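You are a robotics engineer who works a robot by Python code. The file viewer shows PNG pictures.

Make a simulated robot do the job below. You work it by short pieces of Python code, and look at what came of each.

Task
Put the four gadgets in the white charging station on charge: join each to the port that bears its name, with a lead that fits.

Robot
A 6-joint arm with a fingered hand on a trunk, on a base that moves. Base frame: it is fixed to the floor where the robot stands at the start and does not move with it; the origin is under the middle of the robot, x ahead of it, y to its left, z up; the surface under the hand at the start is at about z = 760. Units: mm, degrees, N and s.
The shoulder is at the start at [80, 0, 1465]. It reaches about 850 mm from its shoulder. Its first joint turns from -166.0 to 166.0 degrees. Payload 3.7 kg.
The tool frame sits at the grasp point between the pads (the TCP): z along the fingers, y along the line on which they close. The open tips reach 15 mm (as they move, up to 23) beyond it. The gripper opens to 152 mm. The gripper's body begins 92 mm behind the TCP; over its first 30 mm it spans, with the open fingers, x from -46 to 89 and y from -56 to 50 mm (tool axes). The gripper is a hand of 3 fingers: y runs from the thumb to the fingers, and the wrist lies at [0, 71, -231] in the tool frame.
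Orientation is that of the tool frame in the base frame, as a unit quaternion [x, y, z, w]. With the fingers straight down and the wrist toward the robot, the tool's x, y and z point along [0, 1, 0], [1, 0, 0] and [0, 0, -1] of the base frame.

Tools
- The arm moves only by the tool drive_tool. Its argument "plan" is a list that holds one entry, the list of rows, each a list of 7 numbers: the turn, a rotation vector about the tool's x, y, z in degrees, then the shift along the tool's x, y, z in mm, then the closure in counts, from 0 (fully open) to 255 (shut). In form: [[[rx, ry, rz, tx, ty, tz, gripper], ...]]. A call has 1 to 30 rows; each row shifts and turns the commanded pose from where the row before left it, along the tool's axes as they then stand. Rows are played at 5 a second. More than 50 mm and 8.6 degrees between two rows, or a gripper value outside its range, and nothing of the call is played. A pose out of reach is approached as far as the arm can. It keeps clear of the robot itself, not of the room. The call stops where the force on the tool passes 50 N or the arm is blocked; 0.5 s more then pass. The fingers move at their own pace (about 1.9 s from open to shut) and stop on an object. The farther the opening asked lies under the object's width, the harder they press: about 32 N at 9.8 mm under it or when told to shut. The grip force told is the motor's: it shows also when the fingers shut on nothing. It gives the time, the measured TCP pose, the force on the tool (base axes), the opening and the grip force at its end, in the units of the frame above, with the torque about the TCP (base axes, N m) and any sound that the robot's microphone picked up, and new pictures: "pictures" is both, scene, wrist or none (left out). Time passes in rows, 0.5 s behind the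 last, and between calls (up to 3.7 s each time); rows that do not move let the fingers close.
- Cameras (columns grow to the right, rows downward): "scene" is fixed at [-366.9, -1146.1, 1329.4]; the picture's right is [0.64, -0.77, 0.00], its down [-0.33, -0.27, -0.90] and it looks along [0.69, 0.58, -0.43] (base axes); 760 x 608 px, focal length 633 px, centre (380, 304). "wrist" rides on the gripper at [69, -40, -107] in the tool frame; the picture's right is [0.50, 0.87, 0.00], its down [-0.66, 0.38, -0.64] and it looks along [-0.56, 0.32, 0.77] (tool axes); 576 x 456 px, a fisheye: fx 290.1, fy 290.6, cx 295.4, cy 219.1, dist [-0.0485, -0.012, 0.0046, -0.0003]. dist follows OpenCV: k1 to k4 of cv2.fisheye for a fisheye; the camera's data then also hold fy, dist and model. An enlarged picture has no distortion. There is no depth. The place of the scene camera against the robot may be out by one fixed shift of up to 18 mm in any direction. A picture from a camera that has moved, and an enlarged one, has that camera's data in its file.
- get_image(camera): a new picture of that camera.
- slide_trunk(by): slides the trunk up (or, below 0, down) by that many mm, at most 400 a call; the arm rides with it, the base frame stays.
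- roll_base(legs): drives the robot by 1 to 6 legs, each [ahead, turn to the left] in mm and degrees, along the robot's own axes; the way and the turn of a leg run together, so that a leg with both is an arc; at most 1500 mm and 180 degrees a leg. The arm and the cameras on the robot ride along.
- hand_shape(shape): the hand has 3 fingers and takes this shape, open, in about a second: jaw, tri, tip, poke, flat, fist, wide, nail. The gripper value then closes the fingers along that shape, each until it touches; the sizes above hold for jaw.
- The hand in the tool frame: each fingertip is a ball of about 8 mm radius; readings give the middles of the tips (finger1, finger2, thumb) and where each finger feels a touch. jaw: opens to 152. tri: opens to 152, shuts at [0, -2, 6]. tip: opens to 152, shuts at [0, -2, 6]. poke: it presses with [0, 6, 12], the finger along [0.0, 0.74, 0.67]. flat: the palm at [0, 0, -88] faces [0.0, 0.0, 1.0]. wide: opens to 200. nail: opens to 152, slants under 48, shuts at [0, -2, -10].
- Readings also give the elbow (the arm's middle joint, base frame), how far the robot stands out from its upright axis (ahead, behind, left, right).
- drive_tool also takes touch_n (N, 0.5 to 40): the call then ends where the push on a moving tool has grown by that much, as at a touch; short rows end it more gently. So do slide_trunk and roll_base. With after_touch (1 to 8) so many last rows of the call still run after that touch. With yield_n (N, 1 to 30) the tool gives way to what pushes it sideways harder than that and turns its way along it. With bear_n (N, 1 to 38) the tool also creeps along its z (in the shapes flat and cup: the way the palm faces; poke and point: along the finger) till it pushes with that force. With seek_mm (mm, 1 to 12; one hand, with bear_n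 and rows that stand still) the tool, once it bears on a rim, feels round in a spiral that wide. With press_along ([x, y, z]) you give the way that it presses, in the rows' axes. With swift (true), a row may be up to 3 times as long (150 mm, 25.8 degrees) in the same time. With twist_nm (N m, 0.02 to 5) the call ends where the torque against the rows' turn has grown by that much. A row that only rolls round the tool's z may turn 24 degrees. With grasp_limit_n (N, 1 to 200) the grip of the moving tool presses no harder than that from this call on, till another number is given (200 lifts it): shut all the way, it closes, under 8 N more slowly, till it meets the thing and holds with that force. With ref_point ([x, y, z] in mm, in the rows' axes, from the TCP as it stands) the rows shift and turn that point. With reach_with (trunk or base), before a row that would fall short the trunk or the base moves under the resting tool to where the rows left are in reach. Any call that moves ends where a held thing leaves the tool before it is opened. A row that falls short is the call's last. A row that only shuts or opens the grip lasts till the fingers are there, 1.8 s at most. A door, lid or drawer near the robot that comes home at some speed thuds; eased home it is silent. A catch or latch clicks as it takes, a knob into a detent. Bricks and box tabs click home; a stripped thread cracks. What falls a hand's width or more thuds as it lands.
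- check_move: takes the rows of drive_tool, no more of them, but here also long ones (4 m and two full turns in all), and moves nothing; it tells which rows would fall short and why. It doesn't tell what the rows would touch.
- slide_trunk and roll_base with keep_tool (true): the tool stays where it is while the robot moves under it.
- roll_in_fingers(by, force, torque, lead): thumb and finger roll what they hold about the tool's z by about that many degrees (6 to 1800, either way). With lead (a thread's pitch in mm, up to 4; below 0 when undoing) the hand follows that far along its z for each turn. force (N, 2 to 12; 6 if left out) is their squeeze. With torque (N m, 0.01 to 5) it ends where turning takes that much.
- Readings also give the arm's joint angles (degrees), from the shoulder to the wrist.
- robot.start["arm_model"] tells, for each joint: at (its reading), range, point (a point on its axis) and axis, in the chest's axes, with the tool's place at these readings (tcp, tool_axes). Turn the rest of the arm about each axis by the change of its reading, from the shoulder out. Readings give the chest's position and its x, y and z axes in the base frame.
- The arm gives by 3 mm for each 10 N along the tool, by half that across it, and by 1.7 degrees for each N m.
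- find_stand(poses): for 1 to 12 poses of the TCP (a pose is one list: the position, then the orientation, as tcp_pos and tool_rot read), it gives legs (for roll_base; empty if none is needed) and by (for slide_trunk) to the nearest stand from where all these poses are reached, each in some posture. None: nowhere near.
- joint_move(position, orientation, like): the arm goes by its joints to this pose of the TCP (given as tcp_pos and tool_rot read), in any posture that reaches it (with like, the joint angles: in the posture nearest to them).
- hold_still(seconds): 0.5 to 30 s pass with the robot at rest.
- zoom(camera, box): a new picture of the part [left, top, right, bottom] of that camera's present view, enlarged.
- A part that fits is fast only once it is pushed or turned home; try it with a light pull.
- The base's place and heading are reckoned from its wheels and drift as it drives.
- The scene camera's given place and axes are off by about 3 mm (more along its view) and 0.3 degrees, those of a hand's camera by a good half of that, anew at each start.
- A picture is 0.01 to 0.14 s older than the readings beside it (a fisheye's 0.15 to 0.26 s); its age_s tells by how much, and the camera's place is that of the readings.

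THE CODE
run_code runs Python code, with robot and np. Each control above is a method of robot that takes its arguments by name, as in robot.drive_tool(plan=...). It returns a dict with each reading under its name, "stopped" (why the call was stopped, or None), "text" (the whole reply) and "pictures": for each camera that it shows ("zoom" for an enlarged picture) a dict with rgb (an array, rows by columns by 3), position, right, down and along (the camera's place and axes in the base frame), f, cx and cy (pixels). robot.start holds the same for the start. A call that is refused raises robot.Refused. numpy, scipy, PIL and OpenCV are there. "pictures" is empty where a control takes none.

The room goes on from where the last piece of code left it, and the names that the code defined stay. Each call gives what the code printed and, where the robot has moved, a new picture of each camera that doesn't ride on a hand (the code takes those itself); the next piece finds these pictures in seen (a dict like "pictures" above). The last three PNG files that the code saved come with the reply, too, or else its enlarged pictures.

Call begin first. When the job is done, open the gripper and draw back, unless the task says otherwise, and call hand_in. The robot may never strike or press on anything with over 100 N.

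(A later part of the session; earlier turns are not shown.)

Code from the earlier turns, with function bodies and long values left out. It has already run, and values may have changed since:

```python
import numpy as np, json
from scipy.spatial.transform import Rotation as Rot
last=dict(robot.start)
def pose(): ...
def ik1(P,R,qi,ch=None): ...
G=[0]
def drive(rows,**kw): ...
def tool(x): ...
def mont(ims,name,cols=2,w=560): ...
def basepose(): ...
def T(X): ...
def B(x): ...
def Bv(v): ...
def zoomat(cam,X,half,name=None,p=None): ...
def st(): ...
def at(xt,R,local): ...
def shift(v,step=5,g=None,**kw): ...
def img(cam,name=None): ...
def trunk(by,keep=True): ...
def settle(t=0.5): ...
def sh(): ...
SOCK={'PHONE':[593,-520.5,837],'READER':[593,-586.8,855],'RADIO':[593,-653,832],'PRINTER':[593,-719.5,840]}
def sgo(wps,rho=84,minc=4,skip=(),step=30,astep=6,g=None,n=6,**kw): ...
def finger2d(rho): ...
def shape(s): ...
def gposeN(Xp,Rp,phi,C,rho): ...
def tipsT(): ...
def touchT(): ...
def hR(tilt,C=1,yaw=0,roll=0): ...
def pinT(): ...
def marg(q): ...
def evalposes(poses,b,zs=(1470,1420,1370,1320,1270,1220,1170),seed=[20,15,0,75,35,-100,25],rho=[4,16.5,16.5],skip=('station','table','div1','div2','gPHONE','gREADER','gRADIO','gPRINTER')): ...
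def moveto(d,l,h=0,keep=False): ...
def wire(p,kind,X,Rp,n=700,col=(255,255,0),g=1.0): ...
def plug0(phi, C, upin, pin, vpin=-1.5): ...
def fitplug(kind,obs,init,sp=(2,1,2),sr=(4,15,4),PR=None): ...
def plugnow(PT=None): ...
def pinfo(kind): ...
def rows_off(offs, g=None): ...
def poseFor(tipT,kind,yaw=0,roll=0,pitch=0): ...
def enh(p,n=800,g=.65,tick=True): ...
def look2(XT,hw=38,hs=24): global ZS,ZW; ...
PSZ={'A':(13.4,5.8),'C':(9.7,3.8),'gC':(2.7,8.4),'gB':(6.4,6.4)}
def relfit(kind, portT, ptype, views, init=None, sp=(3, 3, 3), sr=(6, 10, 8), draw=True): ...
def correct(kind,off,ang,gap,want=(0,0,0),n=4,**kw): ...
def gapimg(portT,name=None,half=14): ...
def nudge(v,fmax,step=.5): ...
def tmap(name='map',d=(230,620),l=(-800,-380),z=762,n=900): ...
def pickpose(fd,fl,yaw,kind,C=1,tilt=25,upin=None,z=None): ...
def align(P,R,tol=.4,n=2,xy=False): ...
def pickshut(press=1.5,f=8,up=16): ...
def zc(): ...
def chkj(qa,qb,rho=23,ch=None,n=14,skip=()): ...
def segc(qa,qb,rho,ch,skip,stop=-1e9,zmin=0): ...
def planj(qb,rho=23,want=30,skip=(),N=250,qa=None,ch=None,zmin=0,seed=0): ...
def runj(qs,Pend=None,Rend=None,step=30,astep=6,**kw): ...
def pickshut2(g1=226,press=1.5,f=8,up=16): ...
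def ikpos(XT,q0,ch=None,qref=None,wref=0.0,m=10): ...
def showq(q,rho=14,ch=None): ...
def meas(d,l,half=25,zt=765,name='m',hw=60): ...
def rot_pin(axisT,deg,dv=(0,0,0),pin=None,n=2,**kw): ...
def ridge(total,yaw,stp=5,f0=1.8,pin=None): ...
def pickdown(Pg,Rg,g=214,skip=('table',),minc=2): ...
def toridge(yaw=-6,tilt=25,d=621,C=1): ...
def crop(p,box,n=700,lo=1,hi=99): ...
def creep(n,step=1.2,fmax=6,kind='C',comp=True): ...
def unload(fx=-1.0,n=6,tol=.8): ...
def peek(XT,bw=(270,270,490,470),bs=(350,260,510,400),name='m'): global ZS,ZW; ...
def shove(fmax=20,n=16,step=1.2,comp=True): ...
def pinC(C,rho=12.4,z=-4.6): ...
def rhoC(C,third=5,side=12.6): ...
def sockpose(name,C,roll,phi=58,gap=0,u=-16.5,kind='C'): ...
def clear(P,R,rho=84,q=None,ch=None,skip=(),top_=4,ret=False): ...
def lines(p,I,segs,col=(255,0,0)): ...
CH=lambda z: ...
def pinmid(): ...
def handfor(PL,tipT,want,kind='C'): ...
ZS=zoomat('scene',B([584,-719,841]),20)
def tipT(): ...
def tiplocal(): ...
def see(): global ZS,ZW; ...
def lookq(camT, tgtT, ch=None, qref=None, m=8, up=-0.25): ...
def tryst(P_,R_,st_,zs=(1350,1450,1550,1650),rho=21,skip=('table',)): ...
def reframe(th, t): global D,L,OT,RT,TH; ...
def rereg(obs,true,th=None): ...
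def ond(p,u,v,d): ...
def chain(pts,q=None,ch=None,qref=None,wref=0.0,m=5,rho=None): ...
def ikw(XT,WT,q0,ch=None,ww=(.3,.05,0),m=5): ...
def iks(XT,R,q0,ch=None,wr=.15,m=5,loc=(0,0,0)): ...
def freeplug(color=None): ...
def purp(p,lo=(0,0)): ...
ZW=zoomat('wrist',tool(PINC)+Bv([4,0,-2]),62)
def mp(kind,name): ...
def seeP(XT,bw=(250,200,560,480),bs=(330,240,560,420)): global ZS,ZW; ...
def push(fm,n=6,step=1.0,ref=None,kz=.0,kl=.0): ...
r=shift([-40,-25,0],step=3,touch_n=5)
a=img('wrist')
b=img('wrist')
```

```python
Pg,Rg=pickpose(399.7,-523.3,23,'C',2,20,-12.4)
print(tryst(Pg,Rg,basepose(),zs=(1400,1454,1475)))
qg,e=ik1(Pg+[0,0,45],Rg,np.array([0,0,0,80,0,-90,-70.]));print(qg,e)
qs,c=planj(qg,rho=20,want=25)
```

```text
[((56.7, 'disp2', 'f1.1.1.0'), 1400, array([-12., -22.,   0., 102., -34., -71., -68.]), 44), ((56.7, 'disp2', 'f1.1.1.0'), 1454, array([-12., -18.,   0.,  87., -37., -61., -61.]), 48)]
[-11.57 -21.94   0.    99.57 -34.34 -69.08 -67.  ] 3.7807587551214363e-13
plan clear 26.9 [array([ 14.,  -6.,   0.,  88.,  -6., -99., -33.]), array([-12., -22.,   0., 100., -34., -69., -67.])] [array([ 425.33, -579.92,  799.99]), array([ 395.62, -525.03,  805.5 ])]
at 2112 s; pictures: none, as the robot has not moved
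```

```python
shift([0,0,30],step=10,g=216)
qs,c=planj(qg,rho=20,want=25);runj(qs,Pg+[0,0,45],Rg);settle();st()
zw=meas(392,-527,half=22,hw=55,zt=765.5)
```

```text
STOP: None ['row 2 (row 2: joint 5 at its end (1 is at the shoulder); short by 11.0 mm and 0.0 degrees)']
plan clear 29.6 [array([  8., -10.,   0.,  92.,  -8., -94., -24.]), array([-12., -22.,   0., 100., -34., -69., -67.])] [array([ 429.2 , -569.55,  802.05]), array([ 395.51, -524.94,  805.53])]
T [ 396.07 -525.7   806.  ] zdir [ 0.32  0.14 -0.94] ydir [0.09 0.98 0.17] F [-0.99 -0.32  0.2 ] w 22.1 gf 0.0 q [-10.9, -21.7, 0.0, 99.5, -34.1, -68.6, -68.0]
at 2122 s; pictures: scene, m.png
```

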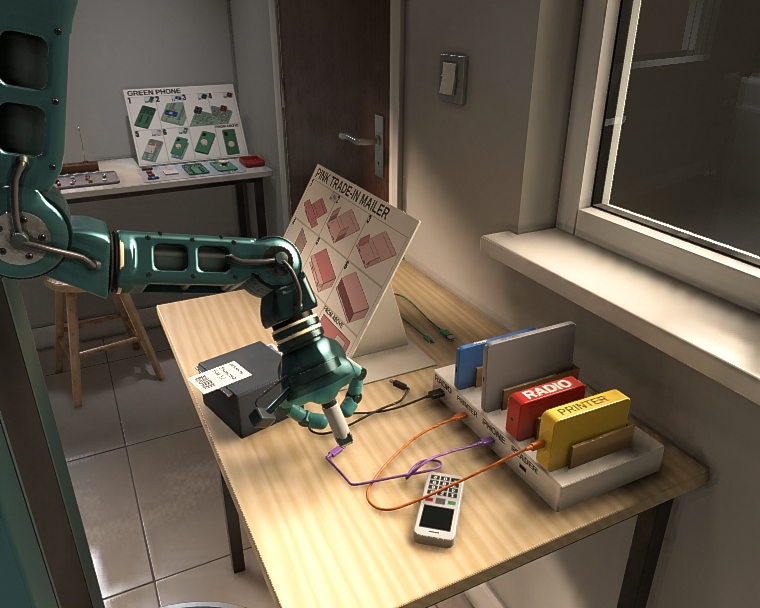

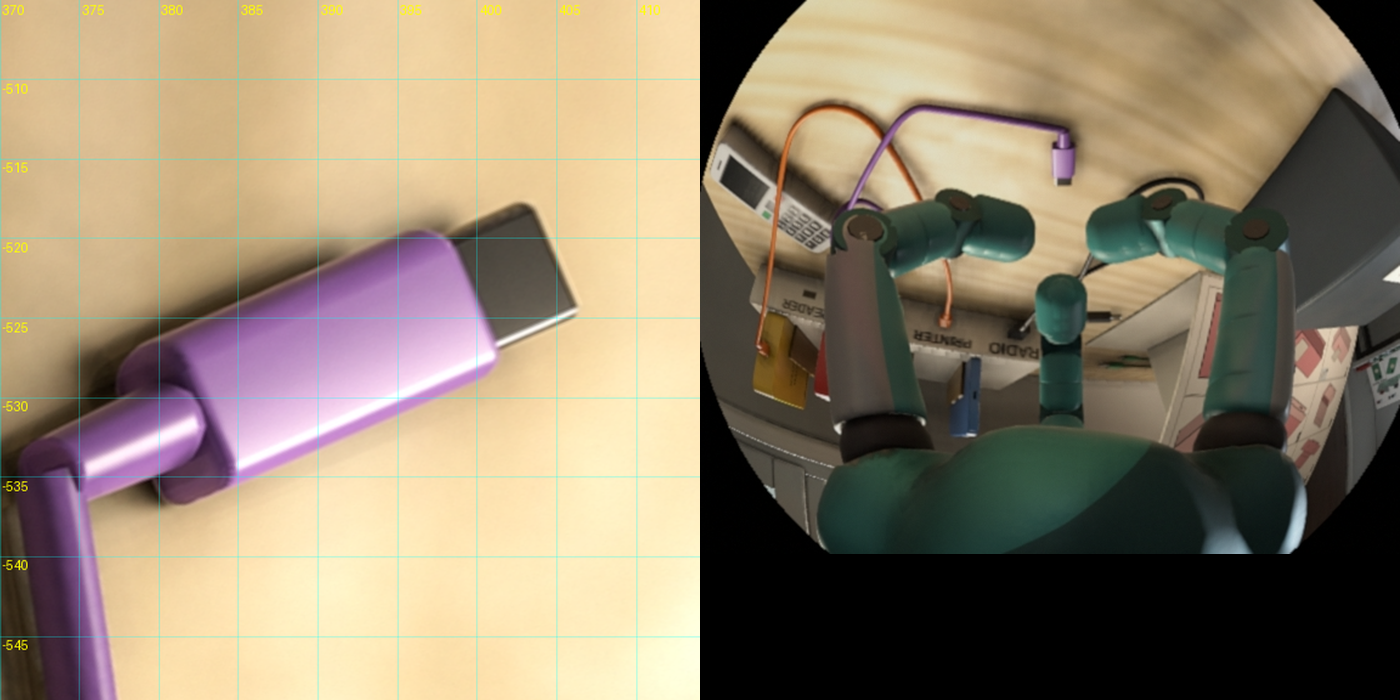

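```python
Pg,Rg=pickpose(399.7,-523.5,24,'C',2,20,-12.6)
a=pickdown(Pg,Rg,g=216);print(tipsT());mont([a,zoomat('scene',B([392,-527,765]),40)],'a',w=700)
```

```text
worst ((57.6, 'disp2', 'f1.1.1.0'), array([ 396.09, -525.67,  800.75])) ikerr 0.0 q [-11.01 -19.99   0.    91.01 -35.91 -62.81 -64.19]
STOP: stopped in row 7: the force on the tool changed by as much as was asked; the commanded pose now lies on the row's line, as far along as the tool got []
T [ 395.76 -525.07  762.8 ] F [0.14 0.2  1.02] w 22.9 gf 0.1 tips [[16.2, 9.7, -9.9], [-16.5, 10.4, -9.5], [-0.4, -20.0, -10.3]] touch [None, None, [4.8, -22.8, -2.6]]
err [0.29 0.32 2.3 ]
[[ 378.03 -514.98  769.  ]
 [ 409.19 -518.22  778.4 ]
 [ 391.49 -546.23  769.13]]
at 2128 s; pictures: scene, a.png
```

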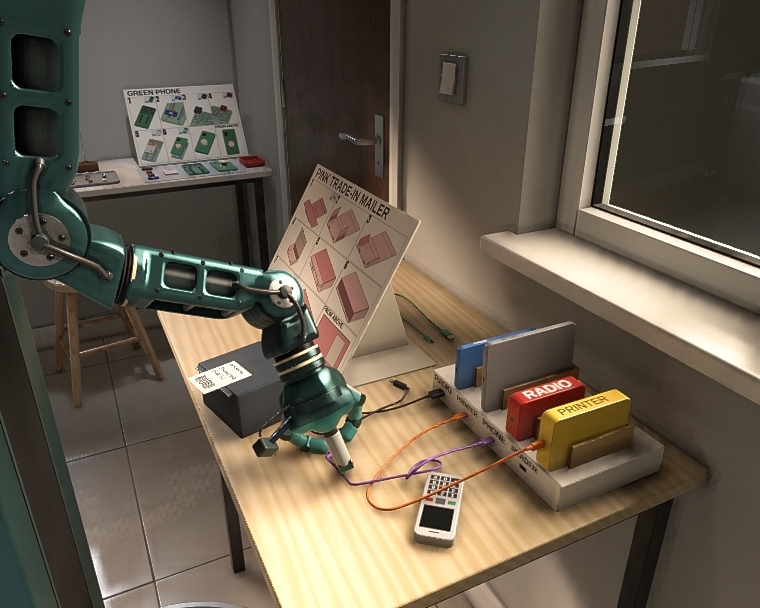

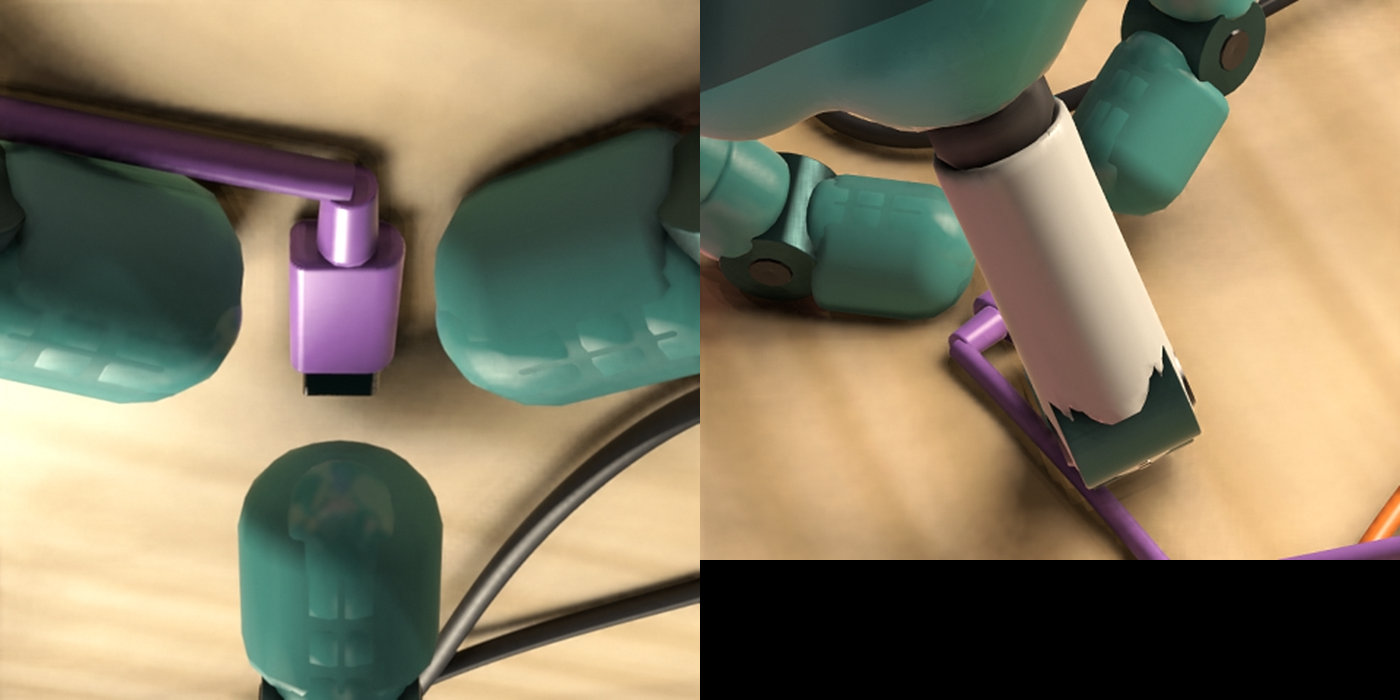

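```python
a,b=pickshut2(g1=226,up=14,f=7);mont([a,b],'a',w=700);print(tipsT(),touchT())
```

```text
STOP: stopped in row 3: the force on the tool changed by as much as was asked; the commanded pose now lies on the row's line, as far along as the tool got []
T [ 395.76 -525.07  762.2 ] F [ 0.53 -0.01  0.67] w 17.2 gf 0.1 tips [[14.5, 8.2, -10.1], [-14.0, 7.7, -9.4], [0.1, -17.6, -10.7]] touch [[20.0, 6.1, -2.0], None, None]
T [ 395.42 -524.57  760.9 ] F [-0.24  0.09  1.89] w 8.8 gf 5.0 tips [[12.0, 7.0, -10.4], [-10.4, 6.5, -9.5], [-0.1, -13.0, -10.2]] touch [[11.2, 0.7, -5.2], [-4.9, 3.8, -2.5], [4.8, -8.6, -4.8]]
T [ 395.66 -523.68  775.8 ] F [-0.05 -0.07 -0.23] w 7.9 gf 7.2 tips [[11.4, 6.2, -10.4], [-10.4, 6.5, -9.5], [-0.3, -12.4, -10.5]] touch [[7.6, 1.5, -5.2], [-5.5, 4.2, -2.9], [4.7, -8.0, -4.1]]
[[ 382.04 -517.75  783.29]
 [ 403.01 -519.91  788.93]
 [ 391.83 -537.42  783.59]] [array([ 386.94, -522.06,  778.71]), array([ 400.26, -520.63,  780.88]), array([ 389.38, -531.58,  776.87])]
at 2135 s; pictures: scene, a.png
```

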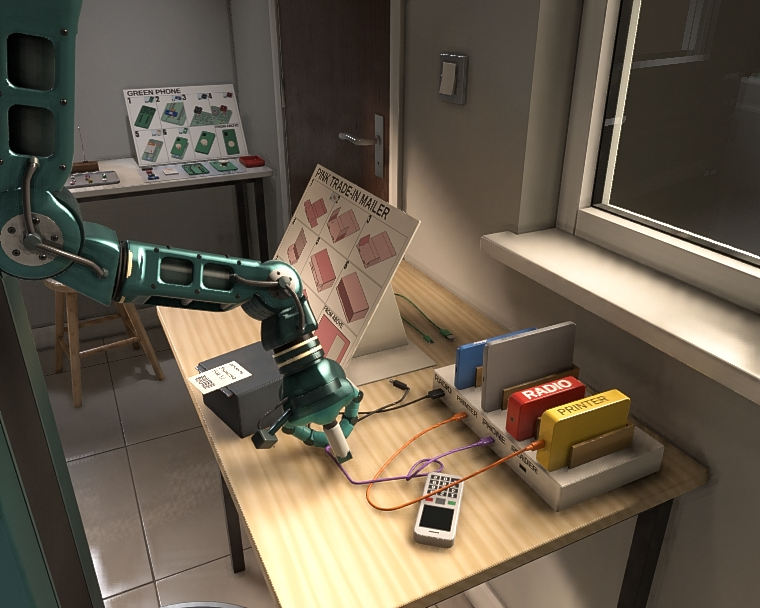

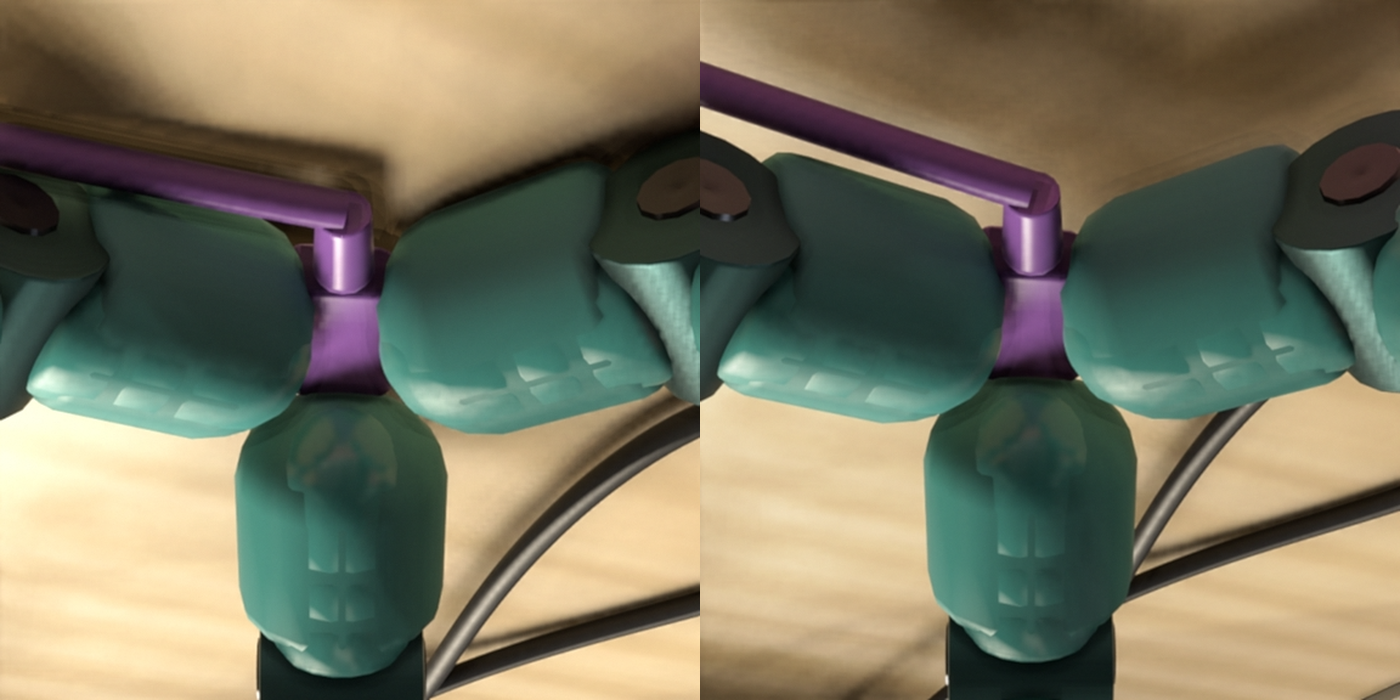

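```python
PINC=np.array([5.37,-3.1,-8.]);PC=np.array([5.5,-3.5,-6.2]);RH=[12.8,8,12.8]
shift([15,0,35],step=8)
R_=hR(25,2,yaw=-6);P_=at([530,-521,897],R_,PINC)
qg,e=ik1(P_,R_,np.array([-16,5,0,80,-34,-89,-40.]));print(qg,e)
qs,c=planj(qg,rho=13,want=25);runj(qs,P_,R_,step=15,astep=3);settle();sh()
R2_=R_;P2_=at([621,-520.8,878],R_,PINC);q,e=ik1(P2_,R2_,qg);print(q,e,clear(P2_,R2_,RH,q))
mont([img('wrist'),zoomat('scene',tool(PINC),40)],'a',w=700)
```

```text
[ -17.79    1.05    0.     97.15  -34.24 -101.58  -46.46] 1.6771003157307473e-12
plan clear 45.8 [array([ -18.,    1.,    0.,   97.,  -34., -102.,  -46.])] [array([ 538.95, -521.94,  892.37])]
T [ 539.15 -523.95  893.3 ] F [-0.23  0.32 -0.08] w 7.6 gf 6.8 tips [[11.4, 6.2, -10.4], [-10.4, 6.5, -9.5], [-0.3, -12.4, -10.5]] touch [[8.1, 0.9, -4.7], [-4.0, 3.9, -3.2], [4.1, -8.7, -3.8]]
[-16.45  17.32   0.    71.27 -33.62 -92.85 -42.17] 3.6880367288966965e-13 [(0.3, 'gPHONE', 'f3.0.0.0'), (9.1, 'gREADER', 'f3.1.1.0'), (36.2, 'div1', 'f3.0.0.0'), (46.9, 'div2', 'f3.0.1.0')]
at 2141 s; pictures: scene, a.png
```

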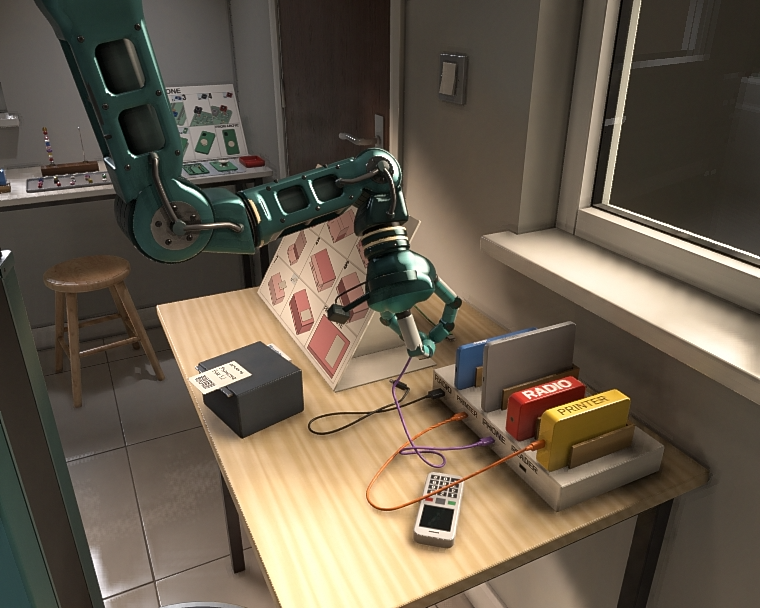

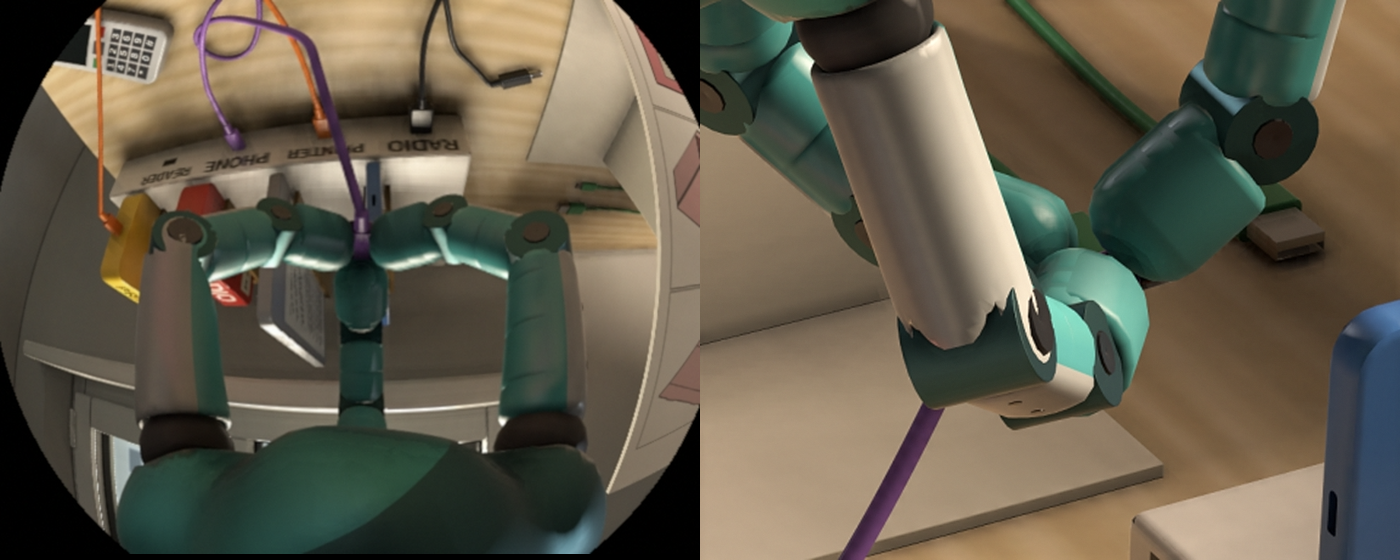

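```python
toridge(C=2,d=618)
mont([zoomat('wrist',tool(PINC),70),zoomat('scene',tool(PINC),30)],'a',w=700)
```

```text
worst ((11.4, 'gPHONE', 'f3.0.0.0'), array([ 626.95, -521.74,  886.37])) ikerr 0.0 q [-16.49  16.43   0.    75.46 -33.75 -95.61 -43.98]
STOP: stopped in row 9: the force on the tool changed by as much as was asked; the commanded pose now lies on the row's line, as far along as the tool got []
T [ 627.36 -522.53  875.3 ] F [-0.09 -0.08  0.46] w 7.4 gf 6.6 tips [[11.4, 6.2, -10.4], [-9.4, 6.2, -10.5], [-0.3, -12.4, -10.5]] touch [[8.0, 0.8, -4.3], [-3.4, 4.1, -2.3], [5.0, -8.5, -5.5]]
pinch [ 618.41 -521.65  879.94]
at 2149 s; pictures: scene, a.png
```

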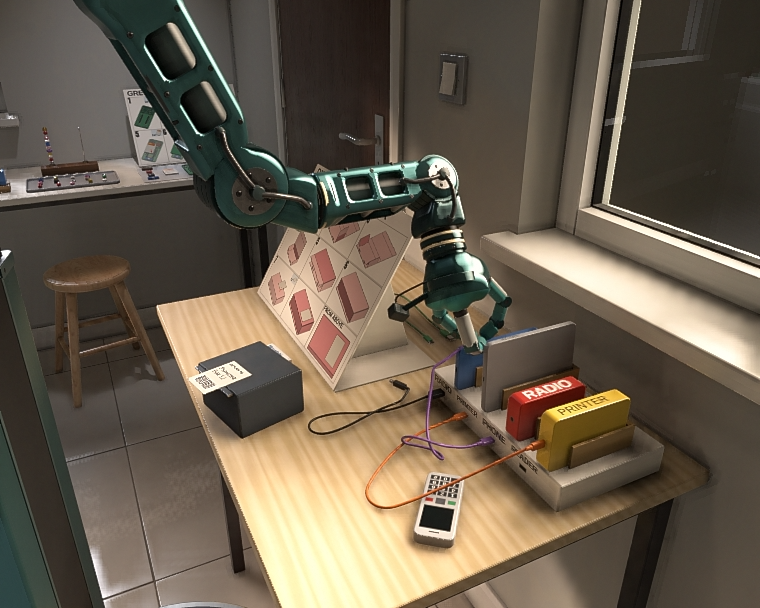

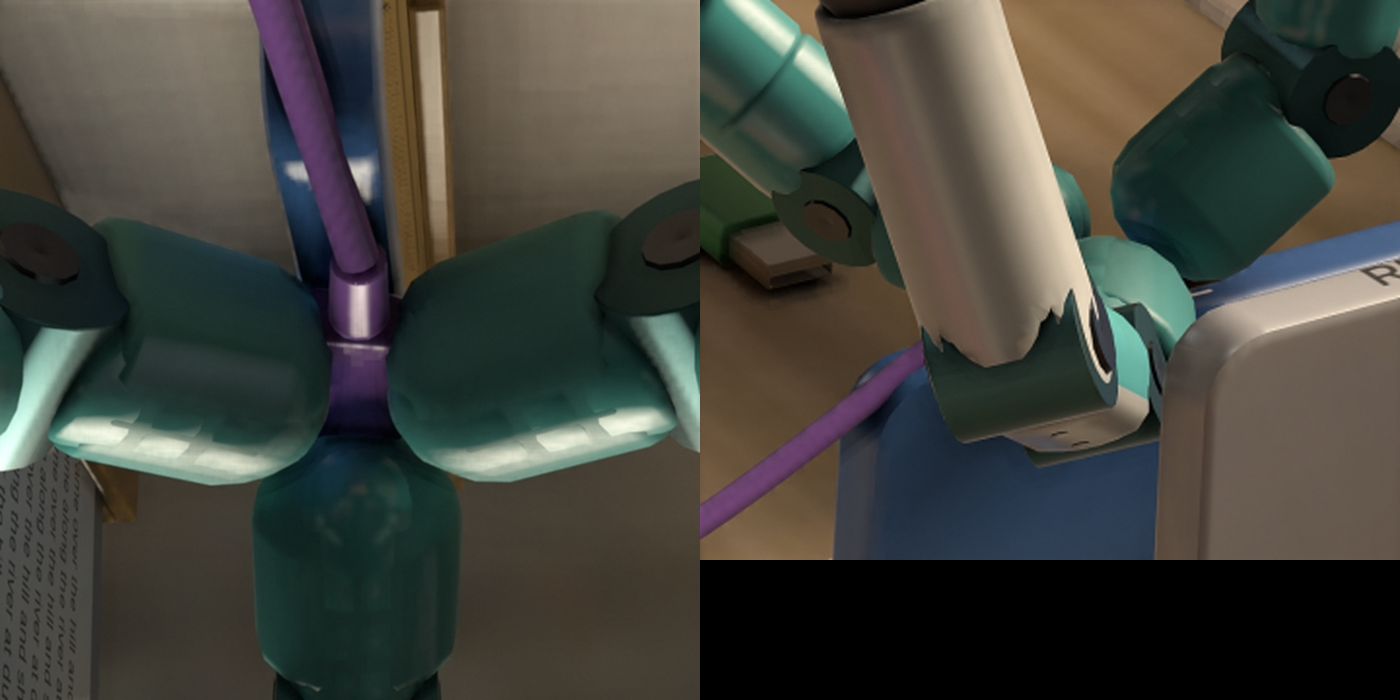

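```python
q=np.array(last['joint angles']);x=T(tool(PINC));ok=True
for t_ in (35,45,55,65,72):
    R_=hR(t_,2,yaw=-6);P_=at(x,R_,PINC);q,e=ik1(P_,R_,q);c=clear(P_,R_,RH,q,skip=('gPHONE',));print(t_,q.round(),round(e,1),c[:2]);ok&=e<1 and c[0][0]>3
if ok:
    drive([[0,0,0,0,0,0,255]]*2,grasp_limit_n=2);settle()
    ridge(20,-6,f0=3)
    mont([zoomat('wrist',tool(PINC),70),zoomat('scene',tool(PINC),30)],'a',w=700)
```

```text
35 [-17.  10.   0.  79. -36. -86. -36.] 0.0 [(12.5, 'gREADER', 'f3.1.0.7'), (38.0, 'div1', 'f1.0.0.0')]
45 [-19.   5.   0.  82. -39. -77. -28.] 0.0 [(13.7, 'gREADER', 'f3.1.0.7'), (37.1, 'div1', 'f1.0.0.3')]
55 [-20.   1.   0.  81. -45. -67. -16.] 0.0 [(14.3, 'gREADER', 'f3.1.0.7'), (36.0, 'div1', 'f1.0.0.7')]
65 [-21.  -2.   0.  77. -54. -58.  -1.] 0.0 [(14.3, 'gREADER', 'f3.1.0.7'), (34.2, 'div1', 'f1.0.0.7')]
72 [-22.  -2.   0.  72. -64. -52.  13.] 0.0 [(13.9, 'gREADER', 'f3.1.0.7'), (32.8, 'div1', 'f1.0.1.0')]
30 [ 618.93 -520.77  880.06] F [-0.09  0.23  1.49] 9.4 1.6 [[9.0, 0.7, -6.4], [-4.4, 4.7, -2.9], [5.1, -7.9, -5.2]]
35 [ 618.74 -520.52  880.34] F [-0.05  0.14  2.48] 9.5 1.8 [[8.3, 0.7, -6.3], None, [3.9, -8.4, -5.5]]
40 [ 618.45 -520.4   881.33] F [-0.09  0.08  1.6 ] 9.5 1.2 [[9.1, -0.5, -7.0], None, [4.4, -8.2, -5.9]]
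45 [ 619.01 -521.62  879.78] F [-0.71 -0.03  2.65] 9.3 1.8 [[9.4, 1.7, -7.6], None, [3.8, -8.0, -7.6]]
at 2156 s; pictures: scene, a.png
```

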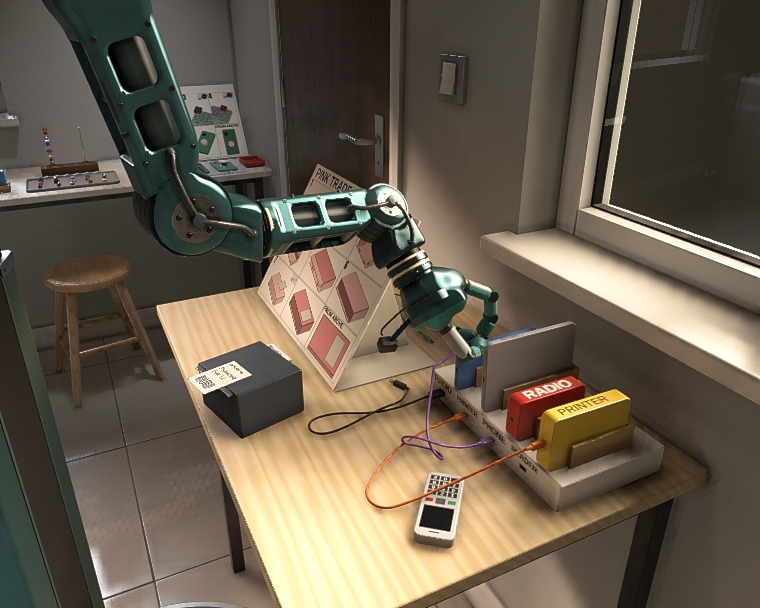

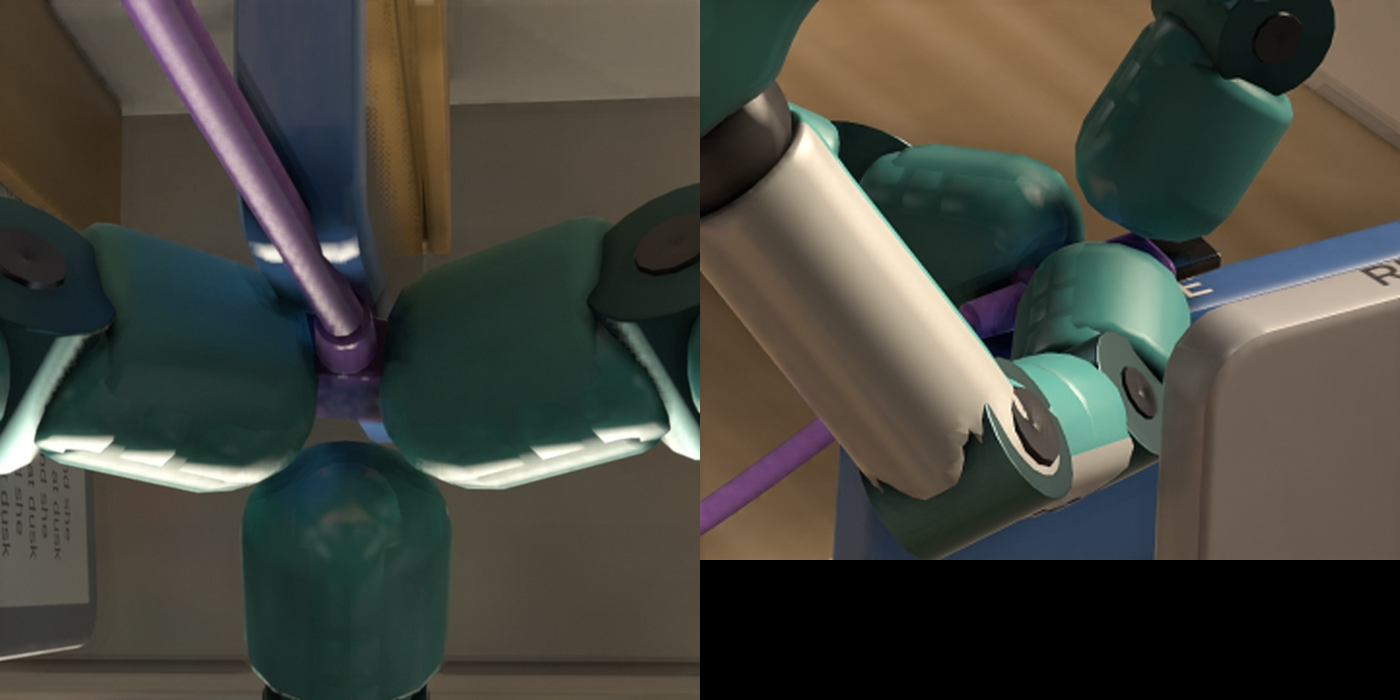

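```python
ridge(25,-6,f0=4)
drive([[0,0,0,0,0,0,255]]*3,grasp_limit_n=8);settle();sh();a=zoomat('scene',tool(PINC),30)
shift([0,0,18],step=3);settle();sh()
mont([a,zoomat('scene',tool(PINC),30),zoomat('wrist',tool(PINC),70)],'a',cols=3,w=500)
```

```text
50 [ 619.67 -521.12  878.96] F [-0.15 -0.14  3.21] 9.3 1.5 [[9.1, 1.1, -8.5], None, [3.7, -8.4, -5.9]]
55 [ 618.84 -522.16  880.28] F [0.24 0.02 3.3 ] 9.3 2.3 [[9.6, 0.7, -6.7], None, [4.1, -8.1, -7.8]]
60 [ 618.79 -521.29  880.17] F [-0.31  0.2   3.23] 9.4 1.9 [[8.5, 1.9, -6.5], None, [4.3, -8.2, -7.7]]
65 [ 618.72 -521.73  879.73] F [-0.38  0.31  3.69] 9.4 2.1 [[9.6, 0.5, -7.9], None, [3.5, -7.7, -7.5]]
70 [ 619.88 -521.82  879.71] F [-0.41  0.03  3.96] 9.4 1.8 [[9.8, 0.6, -8.1], None, [4.2, -7.4, -7.6]]
T [ 629.42 -522.69  882.7 ] F [-0.41  0.21  3.56] w 8.3 gf 8.0 tips [[12.2, 7.3, -9.0], [-4.4, 2.9, -14.3], [0.0, -13.6, -10.2]] touch [[9.4, 0.7, -5.9], None, [4.2, -8.0, -5.5]]
T [ 628.38 -523.65  897.6 ] F [0.06 0.09 0.14] w 8.1 gf 3.1 tips [[10.4, 6.0, -9.0], [-7.1, 4.7, -11.5], [0.0, -13.6, -10.2]] touch [[8.7, 1.2, -6.9], None, [3.1, -7.8, -7.4]]
at 2165 s; pictures: scene, a.png
```

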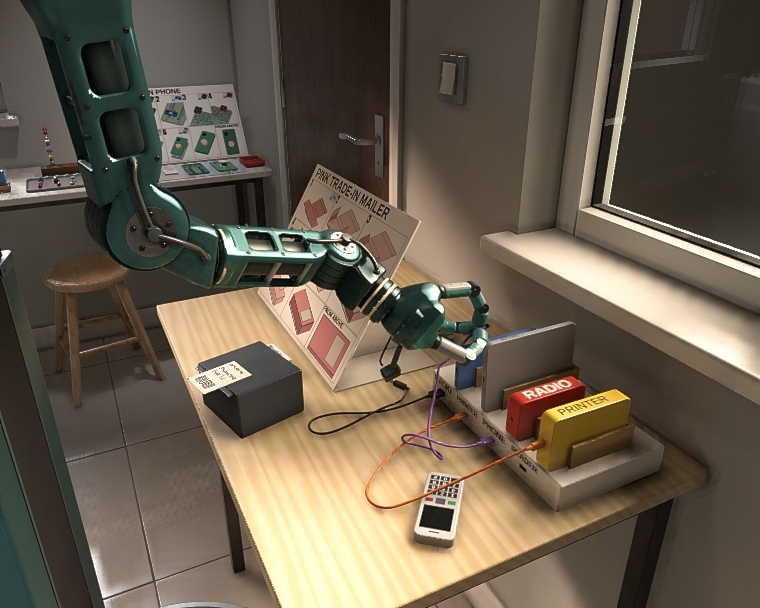

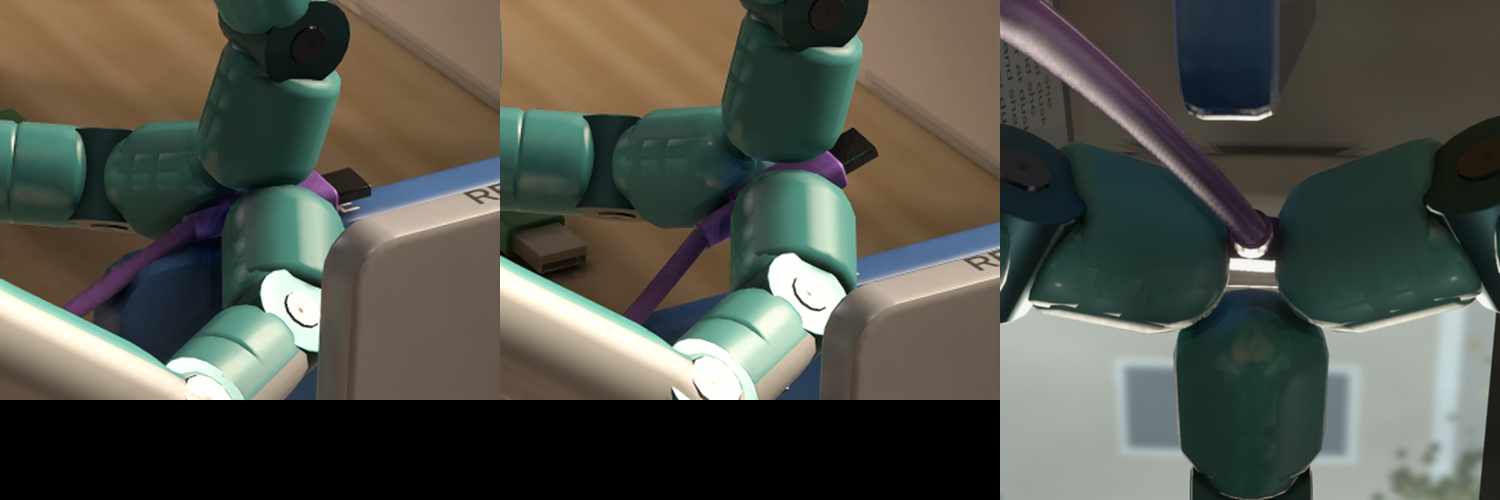

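```python
shift([-75,0,0],step=12)
trunk(-75)
SOCK['PHONE']=[590.5,-520.8,837]
P_,R_=sockpose('PHONE',2,90,phi=56,u=-14,gap=30);P_=P_+[0,0,15]
qg,e=ik1(P_,R_,np.array([28,8,0,58,56,-83,-77.]));print(qg,e,clear(P_,R_,RH,qg))
qs,c=planj(qg,rho=13,want=20)
qa=np.array(last['joint angles'])
for qb in qs:
    for s_ in np.linspace(0,1,6)[1:]: showq(qa+(qb-qa)*s_)
    qa=qb
```

```text
trunk None 1379.7
[ 31.85   2.35   0.    66.53  54.92 -86.59 -76.24] 8.463161250128192e-13 [(30.9, 'table', 'f3.1.1.0'), (36.3, 'gREADER', 'f2.1.0.3'), (38.1, 'gPHONE', 'f2.0.0.3'), (40.5, 'handset', 'palm')]
plan clear 18.0 [array([  8., -10.,   0., 126., -22., -75., -17.]), array([ 32.,   2.,   0.,  67.,  55., -87., -76.])] [array([ 567.99, -679.59, 1015.16]), array([ 549.8 , -521.47,  852.  ])]
[-19. -17.   0. 112. -46. -69.  -9.] T [ 562. -553.  916.] z [ 0.93 -0.17 -0.33] c1 [ 0.03  0.92 -0.38] [(39.7, 'gREADER', 'f3.0.0.0')]
[-12. -15.   0. 116. -40. -70. -11.] T [ 568. -585.  937.] z [ 0.92 -0.23 -0.31] c1 [ 0.14  0.95 -0.29] [(32.1, 'gREADER', 'f1.0.0.0')]
[ -5. -14.   0. 119. -34. -72. -13.] T [ 572. -617.  961.] z [ 0.92 -0.29 -0.28] c1 [ 0.24  0.95 -0.19] [(44.0, 'gREADER', 'f1.0.1.0')]
[  2. -12.   0. 123. -28. -73. -15.] T [ 572. -648.  987.] z [ 0.91 -0.33 -0.25] c1 [ 0.32  0.94 -0.1 ] [(70.3, 'gREADER', 'f1.0.1.0')]
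[  8. -10.   0. 126. -22. -75. -17.] T [ 568. -680. 1015.] z [ 0.9  -0.38 -0.2 ] c1 [ 0.38  0.92 -0.02] [(107.4, 'gREADER', 'f1.1.0.3')]
[ 13.  -8.   0. 114.  -6. -77. -29.] T [ 575. -647.  921.] z [ 0.89 -0.15 -0.42] c1 [0.23 0.96 0.14] [(27.1, 'gREADER', 'f1.0.1.0')]
[ 18.  -5.   0. 102.   9. -80. -41.] T [ 569. -604.  856.] z [ 0.85  0.11 -0.51] c1 [0.1  0.93 0.36] [(19.4, 'gRADIO', 'f2.0.1.0')]
[ 23.  -3.   0.  90.  24. -82. -53.] T [ 560. -561.  826.] z [ 0.82  0.35 -0.45] c1 [-0.02  0.81  0.59] [(19.3, 'gREADER', 'f2.0.1.0')]
[ 27.  -0.   0.  79.  40. -84. -64.] T [ 553. -530.  827.] z [ 0.81  0.52 -0.26] c1 [-0.14  0.62  0.77] [(17.7, 'table', 'f3.1.1.0')]
[ 32.   2.   0.  67.  55. -87. -76.] T [ 550. -521.  852.] z [0.83 0.56 0.  ] c1 [-0.28  0.41  0.87] [(30.5, 'table', 'f3.1.1.0')]
at 2169 s; pictures: scene
```

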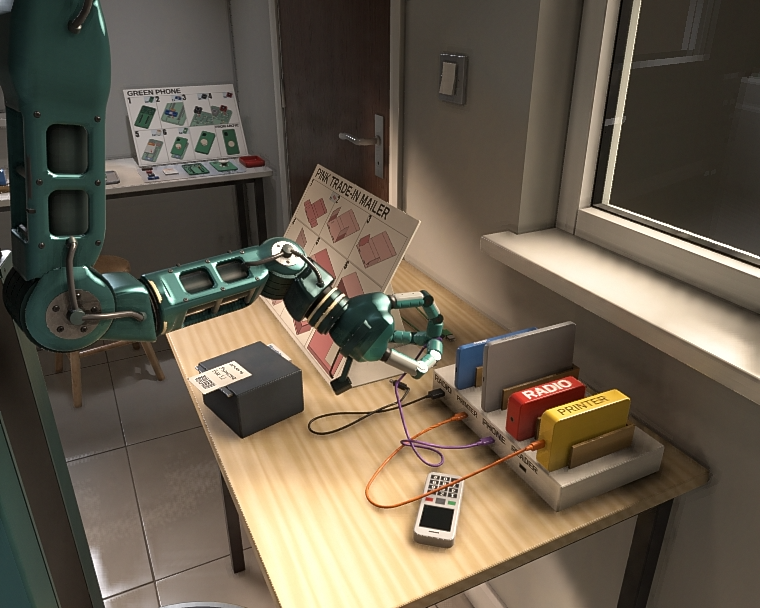

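```python
P,R=pose();rv=Rot.from_matrix(R.T@R_).as_rotvec();q=np.array(last['joint angles'])
for s_ in np.linspace(0,1,9)[1:]:
    Ri=R@Rot.from_rotvec(rv*s_).as_matrix();Pi=P+(P_+[0,0,15]-P)*s_;q,e=ik1(Pi,Ri,q);print(q.round(),round(e,1),clear(Pi,Ri,RH,q)[:2])
```

```text
[-17. -20.   0. 113. -37. -61. -16.] 0.0 [(47.0, 'gPHONE', 'f3.0.0.0'), (62.8, 'gREADER', 'f2.0.1.0')]
[ -6. -20.   0. 114. -18. -57. -30.] 0.0 [(45.5, 'gPHONE', 'f3.0.0.0'), (56.8, 'gREADER', 'f2.0.1.0')]
[  4. -19.   0. 113.   1. -59. -44.] 0.0 [(43.4, 'gPHONE', 'f2.0.0.0'), (51.5, 'gREADER', 'f2.0.1.0')]
[ 13. -16.   0. 109.  18. -64. -55.] 0.0 [(41.4, 'gPHONE', 'f2.0.0.0'), (47.0, 'gREADER', 'f2.1.0.3')]
[ 20. -13.   0. 103.  30. -71. -62.] 0.0 [(39.8, 'gPHONE', 'f2.0.0.0'), (43.1, 'gREADER', 'f2.1.0.3')]
[ 26.  -9.   0.  95.  40. -78. -66.] 0.0 [(38.7, 'gPHONE', 'f2.0.0.0'), (40.1, 'gREADER', 'f2.1.0.3')]
[ 29.  -4.   0.  85.  48. -84. -70.] 0.0 [(37.9, 'gREADER', 'f2.1.0.3'), (38.4, 'gPHONE', 'f2.0.0.3')]
[ 32.   1.   0.  72.  55. -89. -73.] 0.0 [(36.3, 'gREADER', 'f2.1.0.3'), (38.1, 'gPHONE', 'f2.0.0.3')]
at 2169 s; pictures: none, as the robot has not moved
```

```python
sgo([(P_+[0,0,15],R_)],rho=RH,step=10,astep=4)
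P2_,R2_=sockpose('PHONE',2,90,phi=56,u=-14,gap=14)
sgo([(P2_,R2_)],rho=RH,step=6,astep=4);settle();sh()
PLG=plug0(46,2,-14,PINC,.5);pinfo('C')
look2([584,-521,837],hw=50,hs=22)
```

```text
worst ((36.3, 'gREADER', 'f2.1.0.3'), array([ 549.8 , -521.47,  867.  ])) ikerr 0.0 q [ 31.85   0.98   0.    71.8   54.8  -88.84 -73.04]
worst ((15.9, 'table', 'f3.1.1.0'), array([ 565.8 , -521.47,  837.  ])) ikerr 0.0 q [ 29.68   6.23   0.    57.83  56.07 -82.22 -79.11]
T [ 566.57 -521.48  834.6 ] F [-0.   -0.09 -0.09] w 8.0 gf 3.3 tips [[10.4, 6.0, -9.0], [-7.1, 4.7, -11.5], [0.5, -12.1, -10.0]] touch [[8.1, 0.1, -6.4], None, [3.5, -8.6, -6.5]]
tip [ 577.02 -524.02  834.56] yaw,pitch,roll [-10.49  -0.2   89.83]
at 2176 s; pictures: scene, zw.png, zs.png
```

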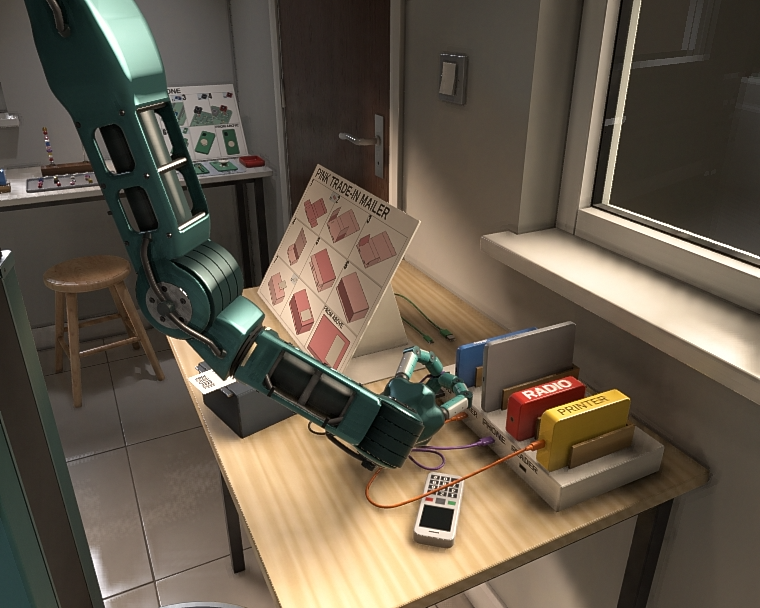

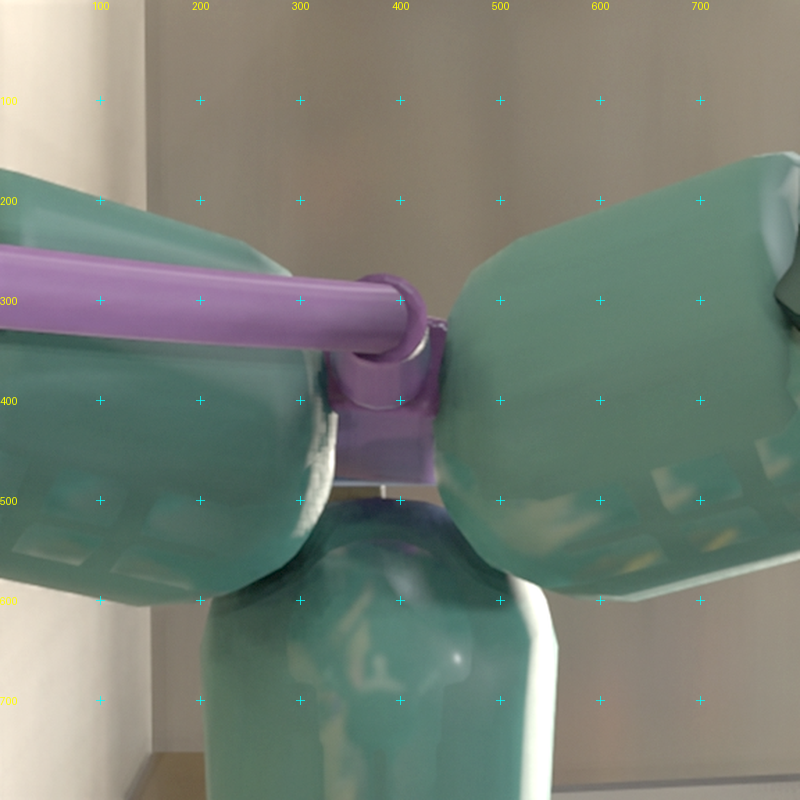

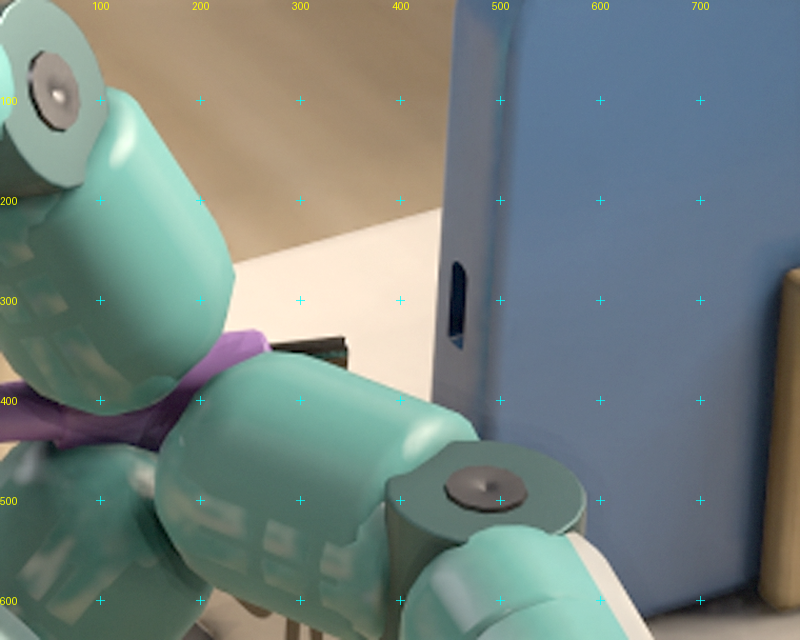

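```python
ZW1,ZS1=ZW,ZS;P1,R1=pose();print(PSZ)
ZS1=zoomat('scene',B([583,-521,836]),12)
a=enh(ZS1);a.save('a.png')
P,R=pose();print(clear(P+Bv([0,-22,0]),R,RH,np.array(last['joint angles'])))
shift([0,-22,0],step=4);settle();sh()
ZW2=zoomat('wrist',B([588,-525,837]),50);enh(ZW2).save('b.png');ZS2=zoomat('scene',B([580,-535,836]),16);enh(ZS2).save('c.png');P2,R2=pose()
```

```text
{'A': (13.4, 5.8), 'C': (9.7, 3.8), 'gC': (2.7, 8.4), 'gB': (6.4, 6.4)}
[(12.7, 'handset', 'palm'), (13.8, 'table', 'f3.1.1.0'), (14.9, 'gREADER', 'f2.0.1.0'), (22.9, 'pO', 'f3.0.1.0')]
T [ 565.92 -544.01  834.  ] F [ 0.16  0.22 -0.21] w 8.0 gf 3.6 tips [[10.4, 6.0, -9.0], [-7.1, 4.7, -11.5], [0.5, -12.1, -10.0]] touch [[8.7, -0.5, -6.3], None, [3.1, -7.7, -4.9]]
at 2178 s; pictures: scene, a.png, b.png, c.png
```

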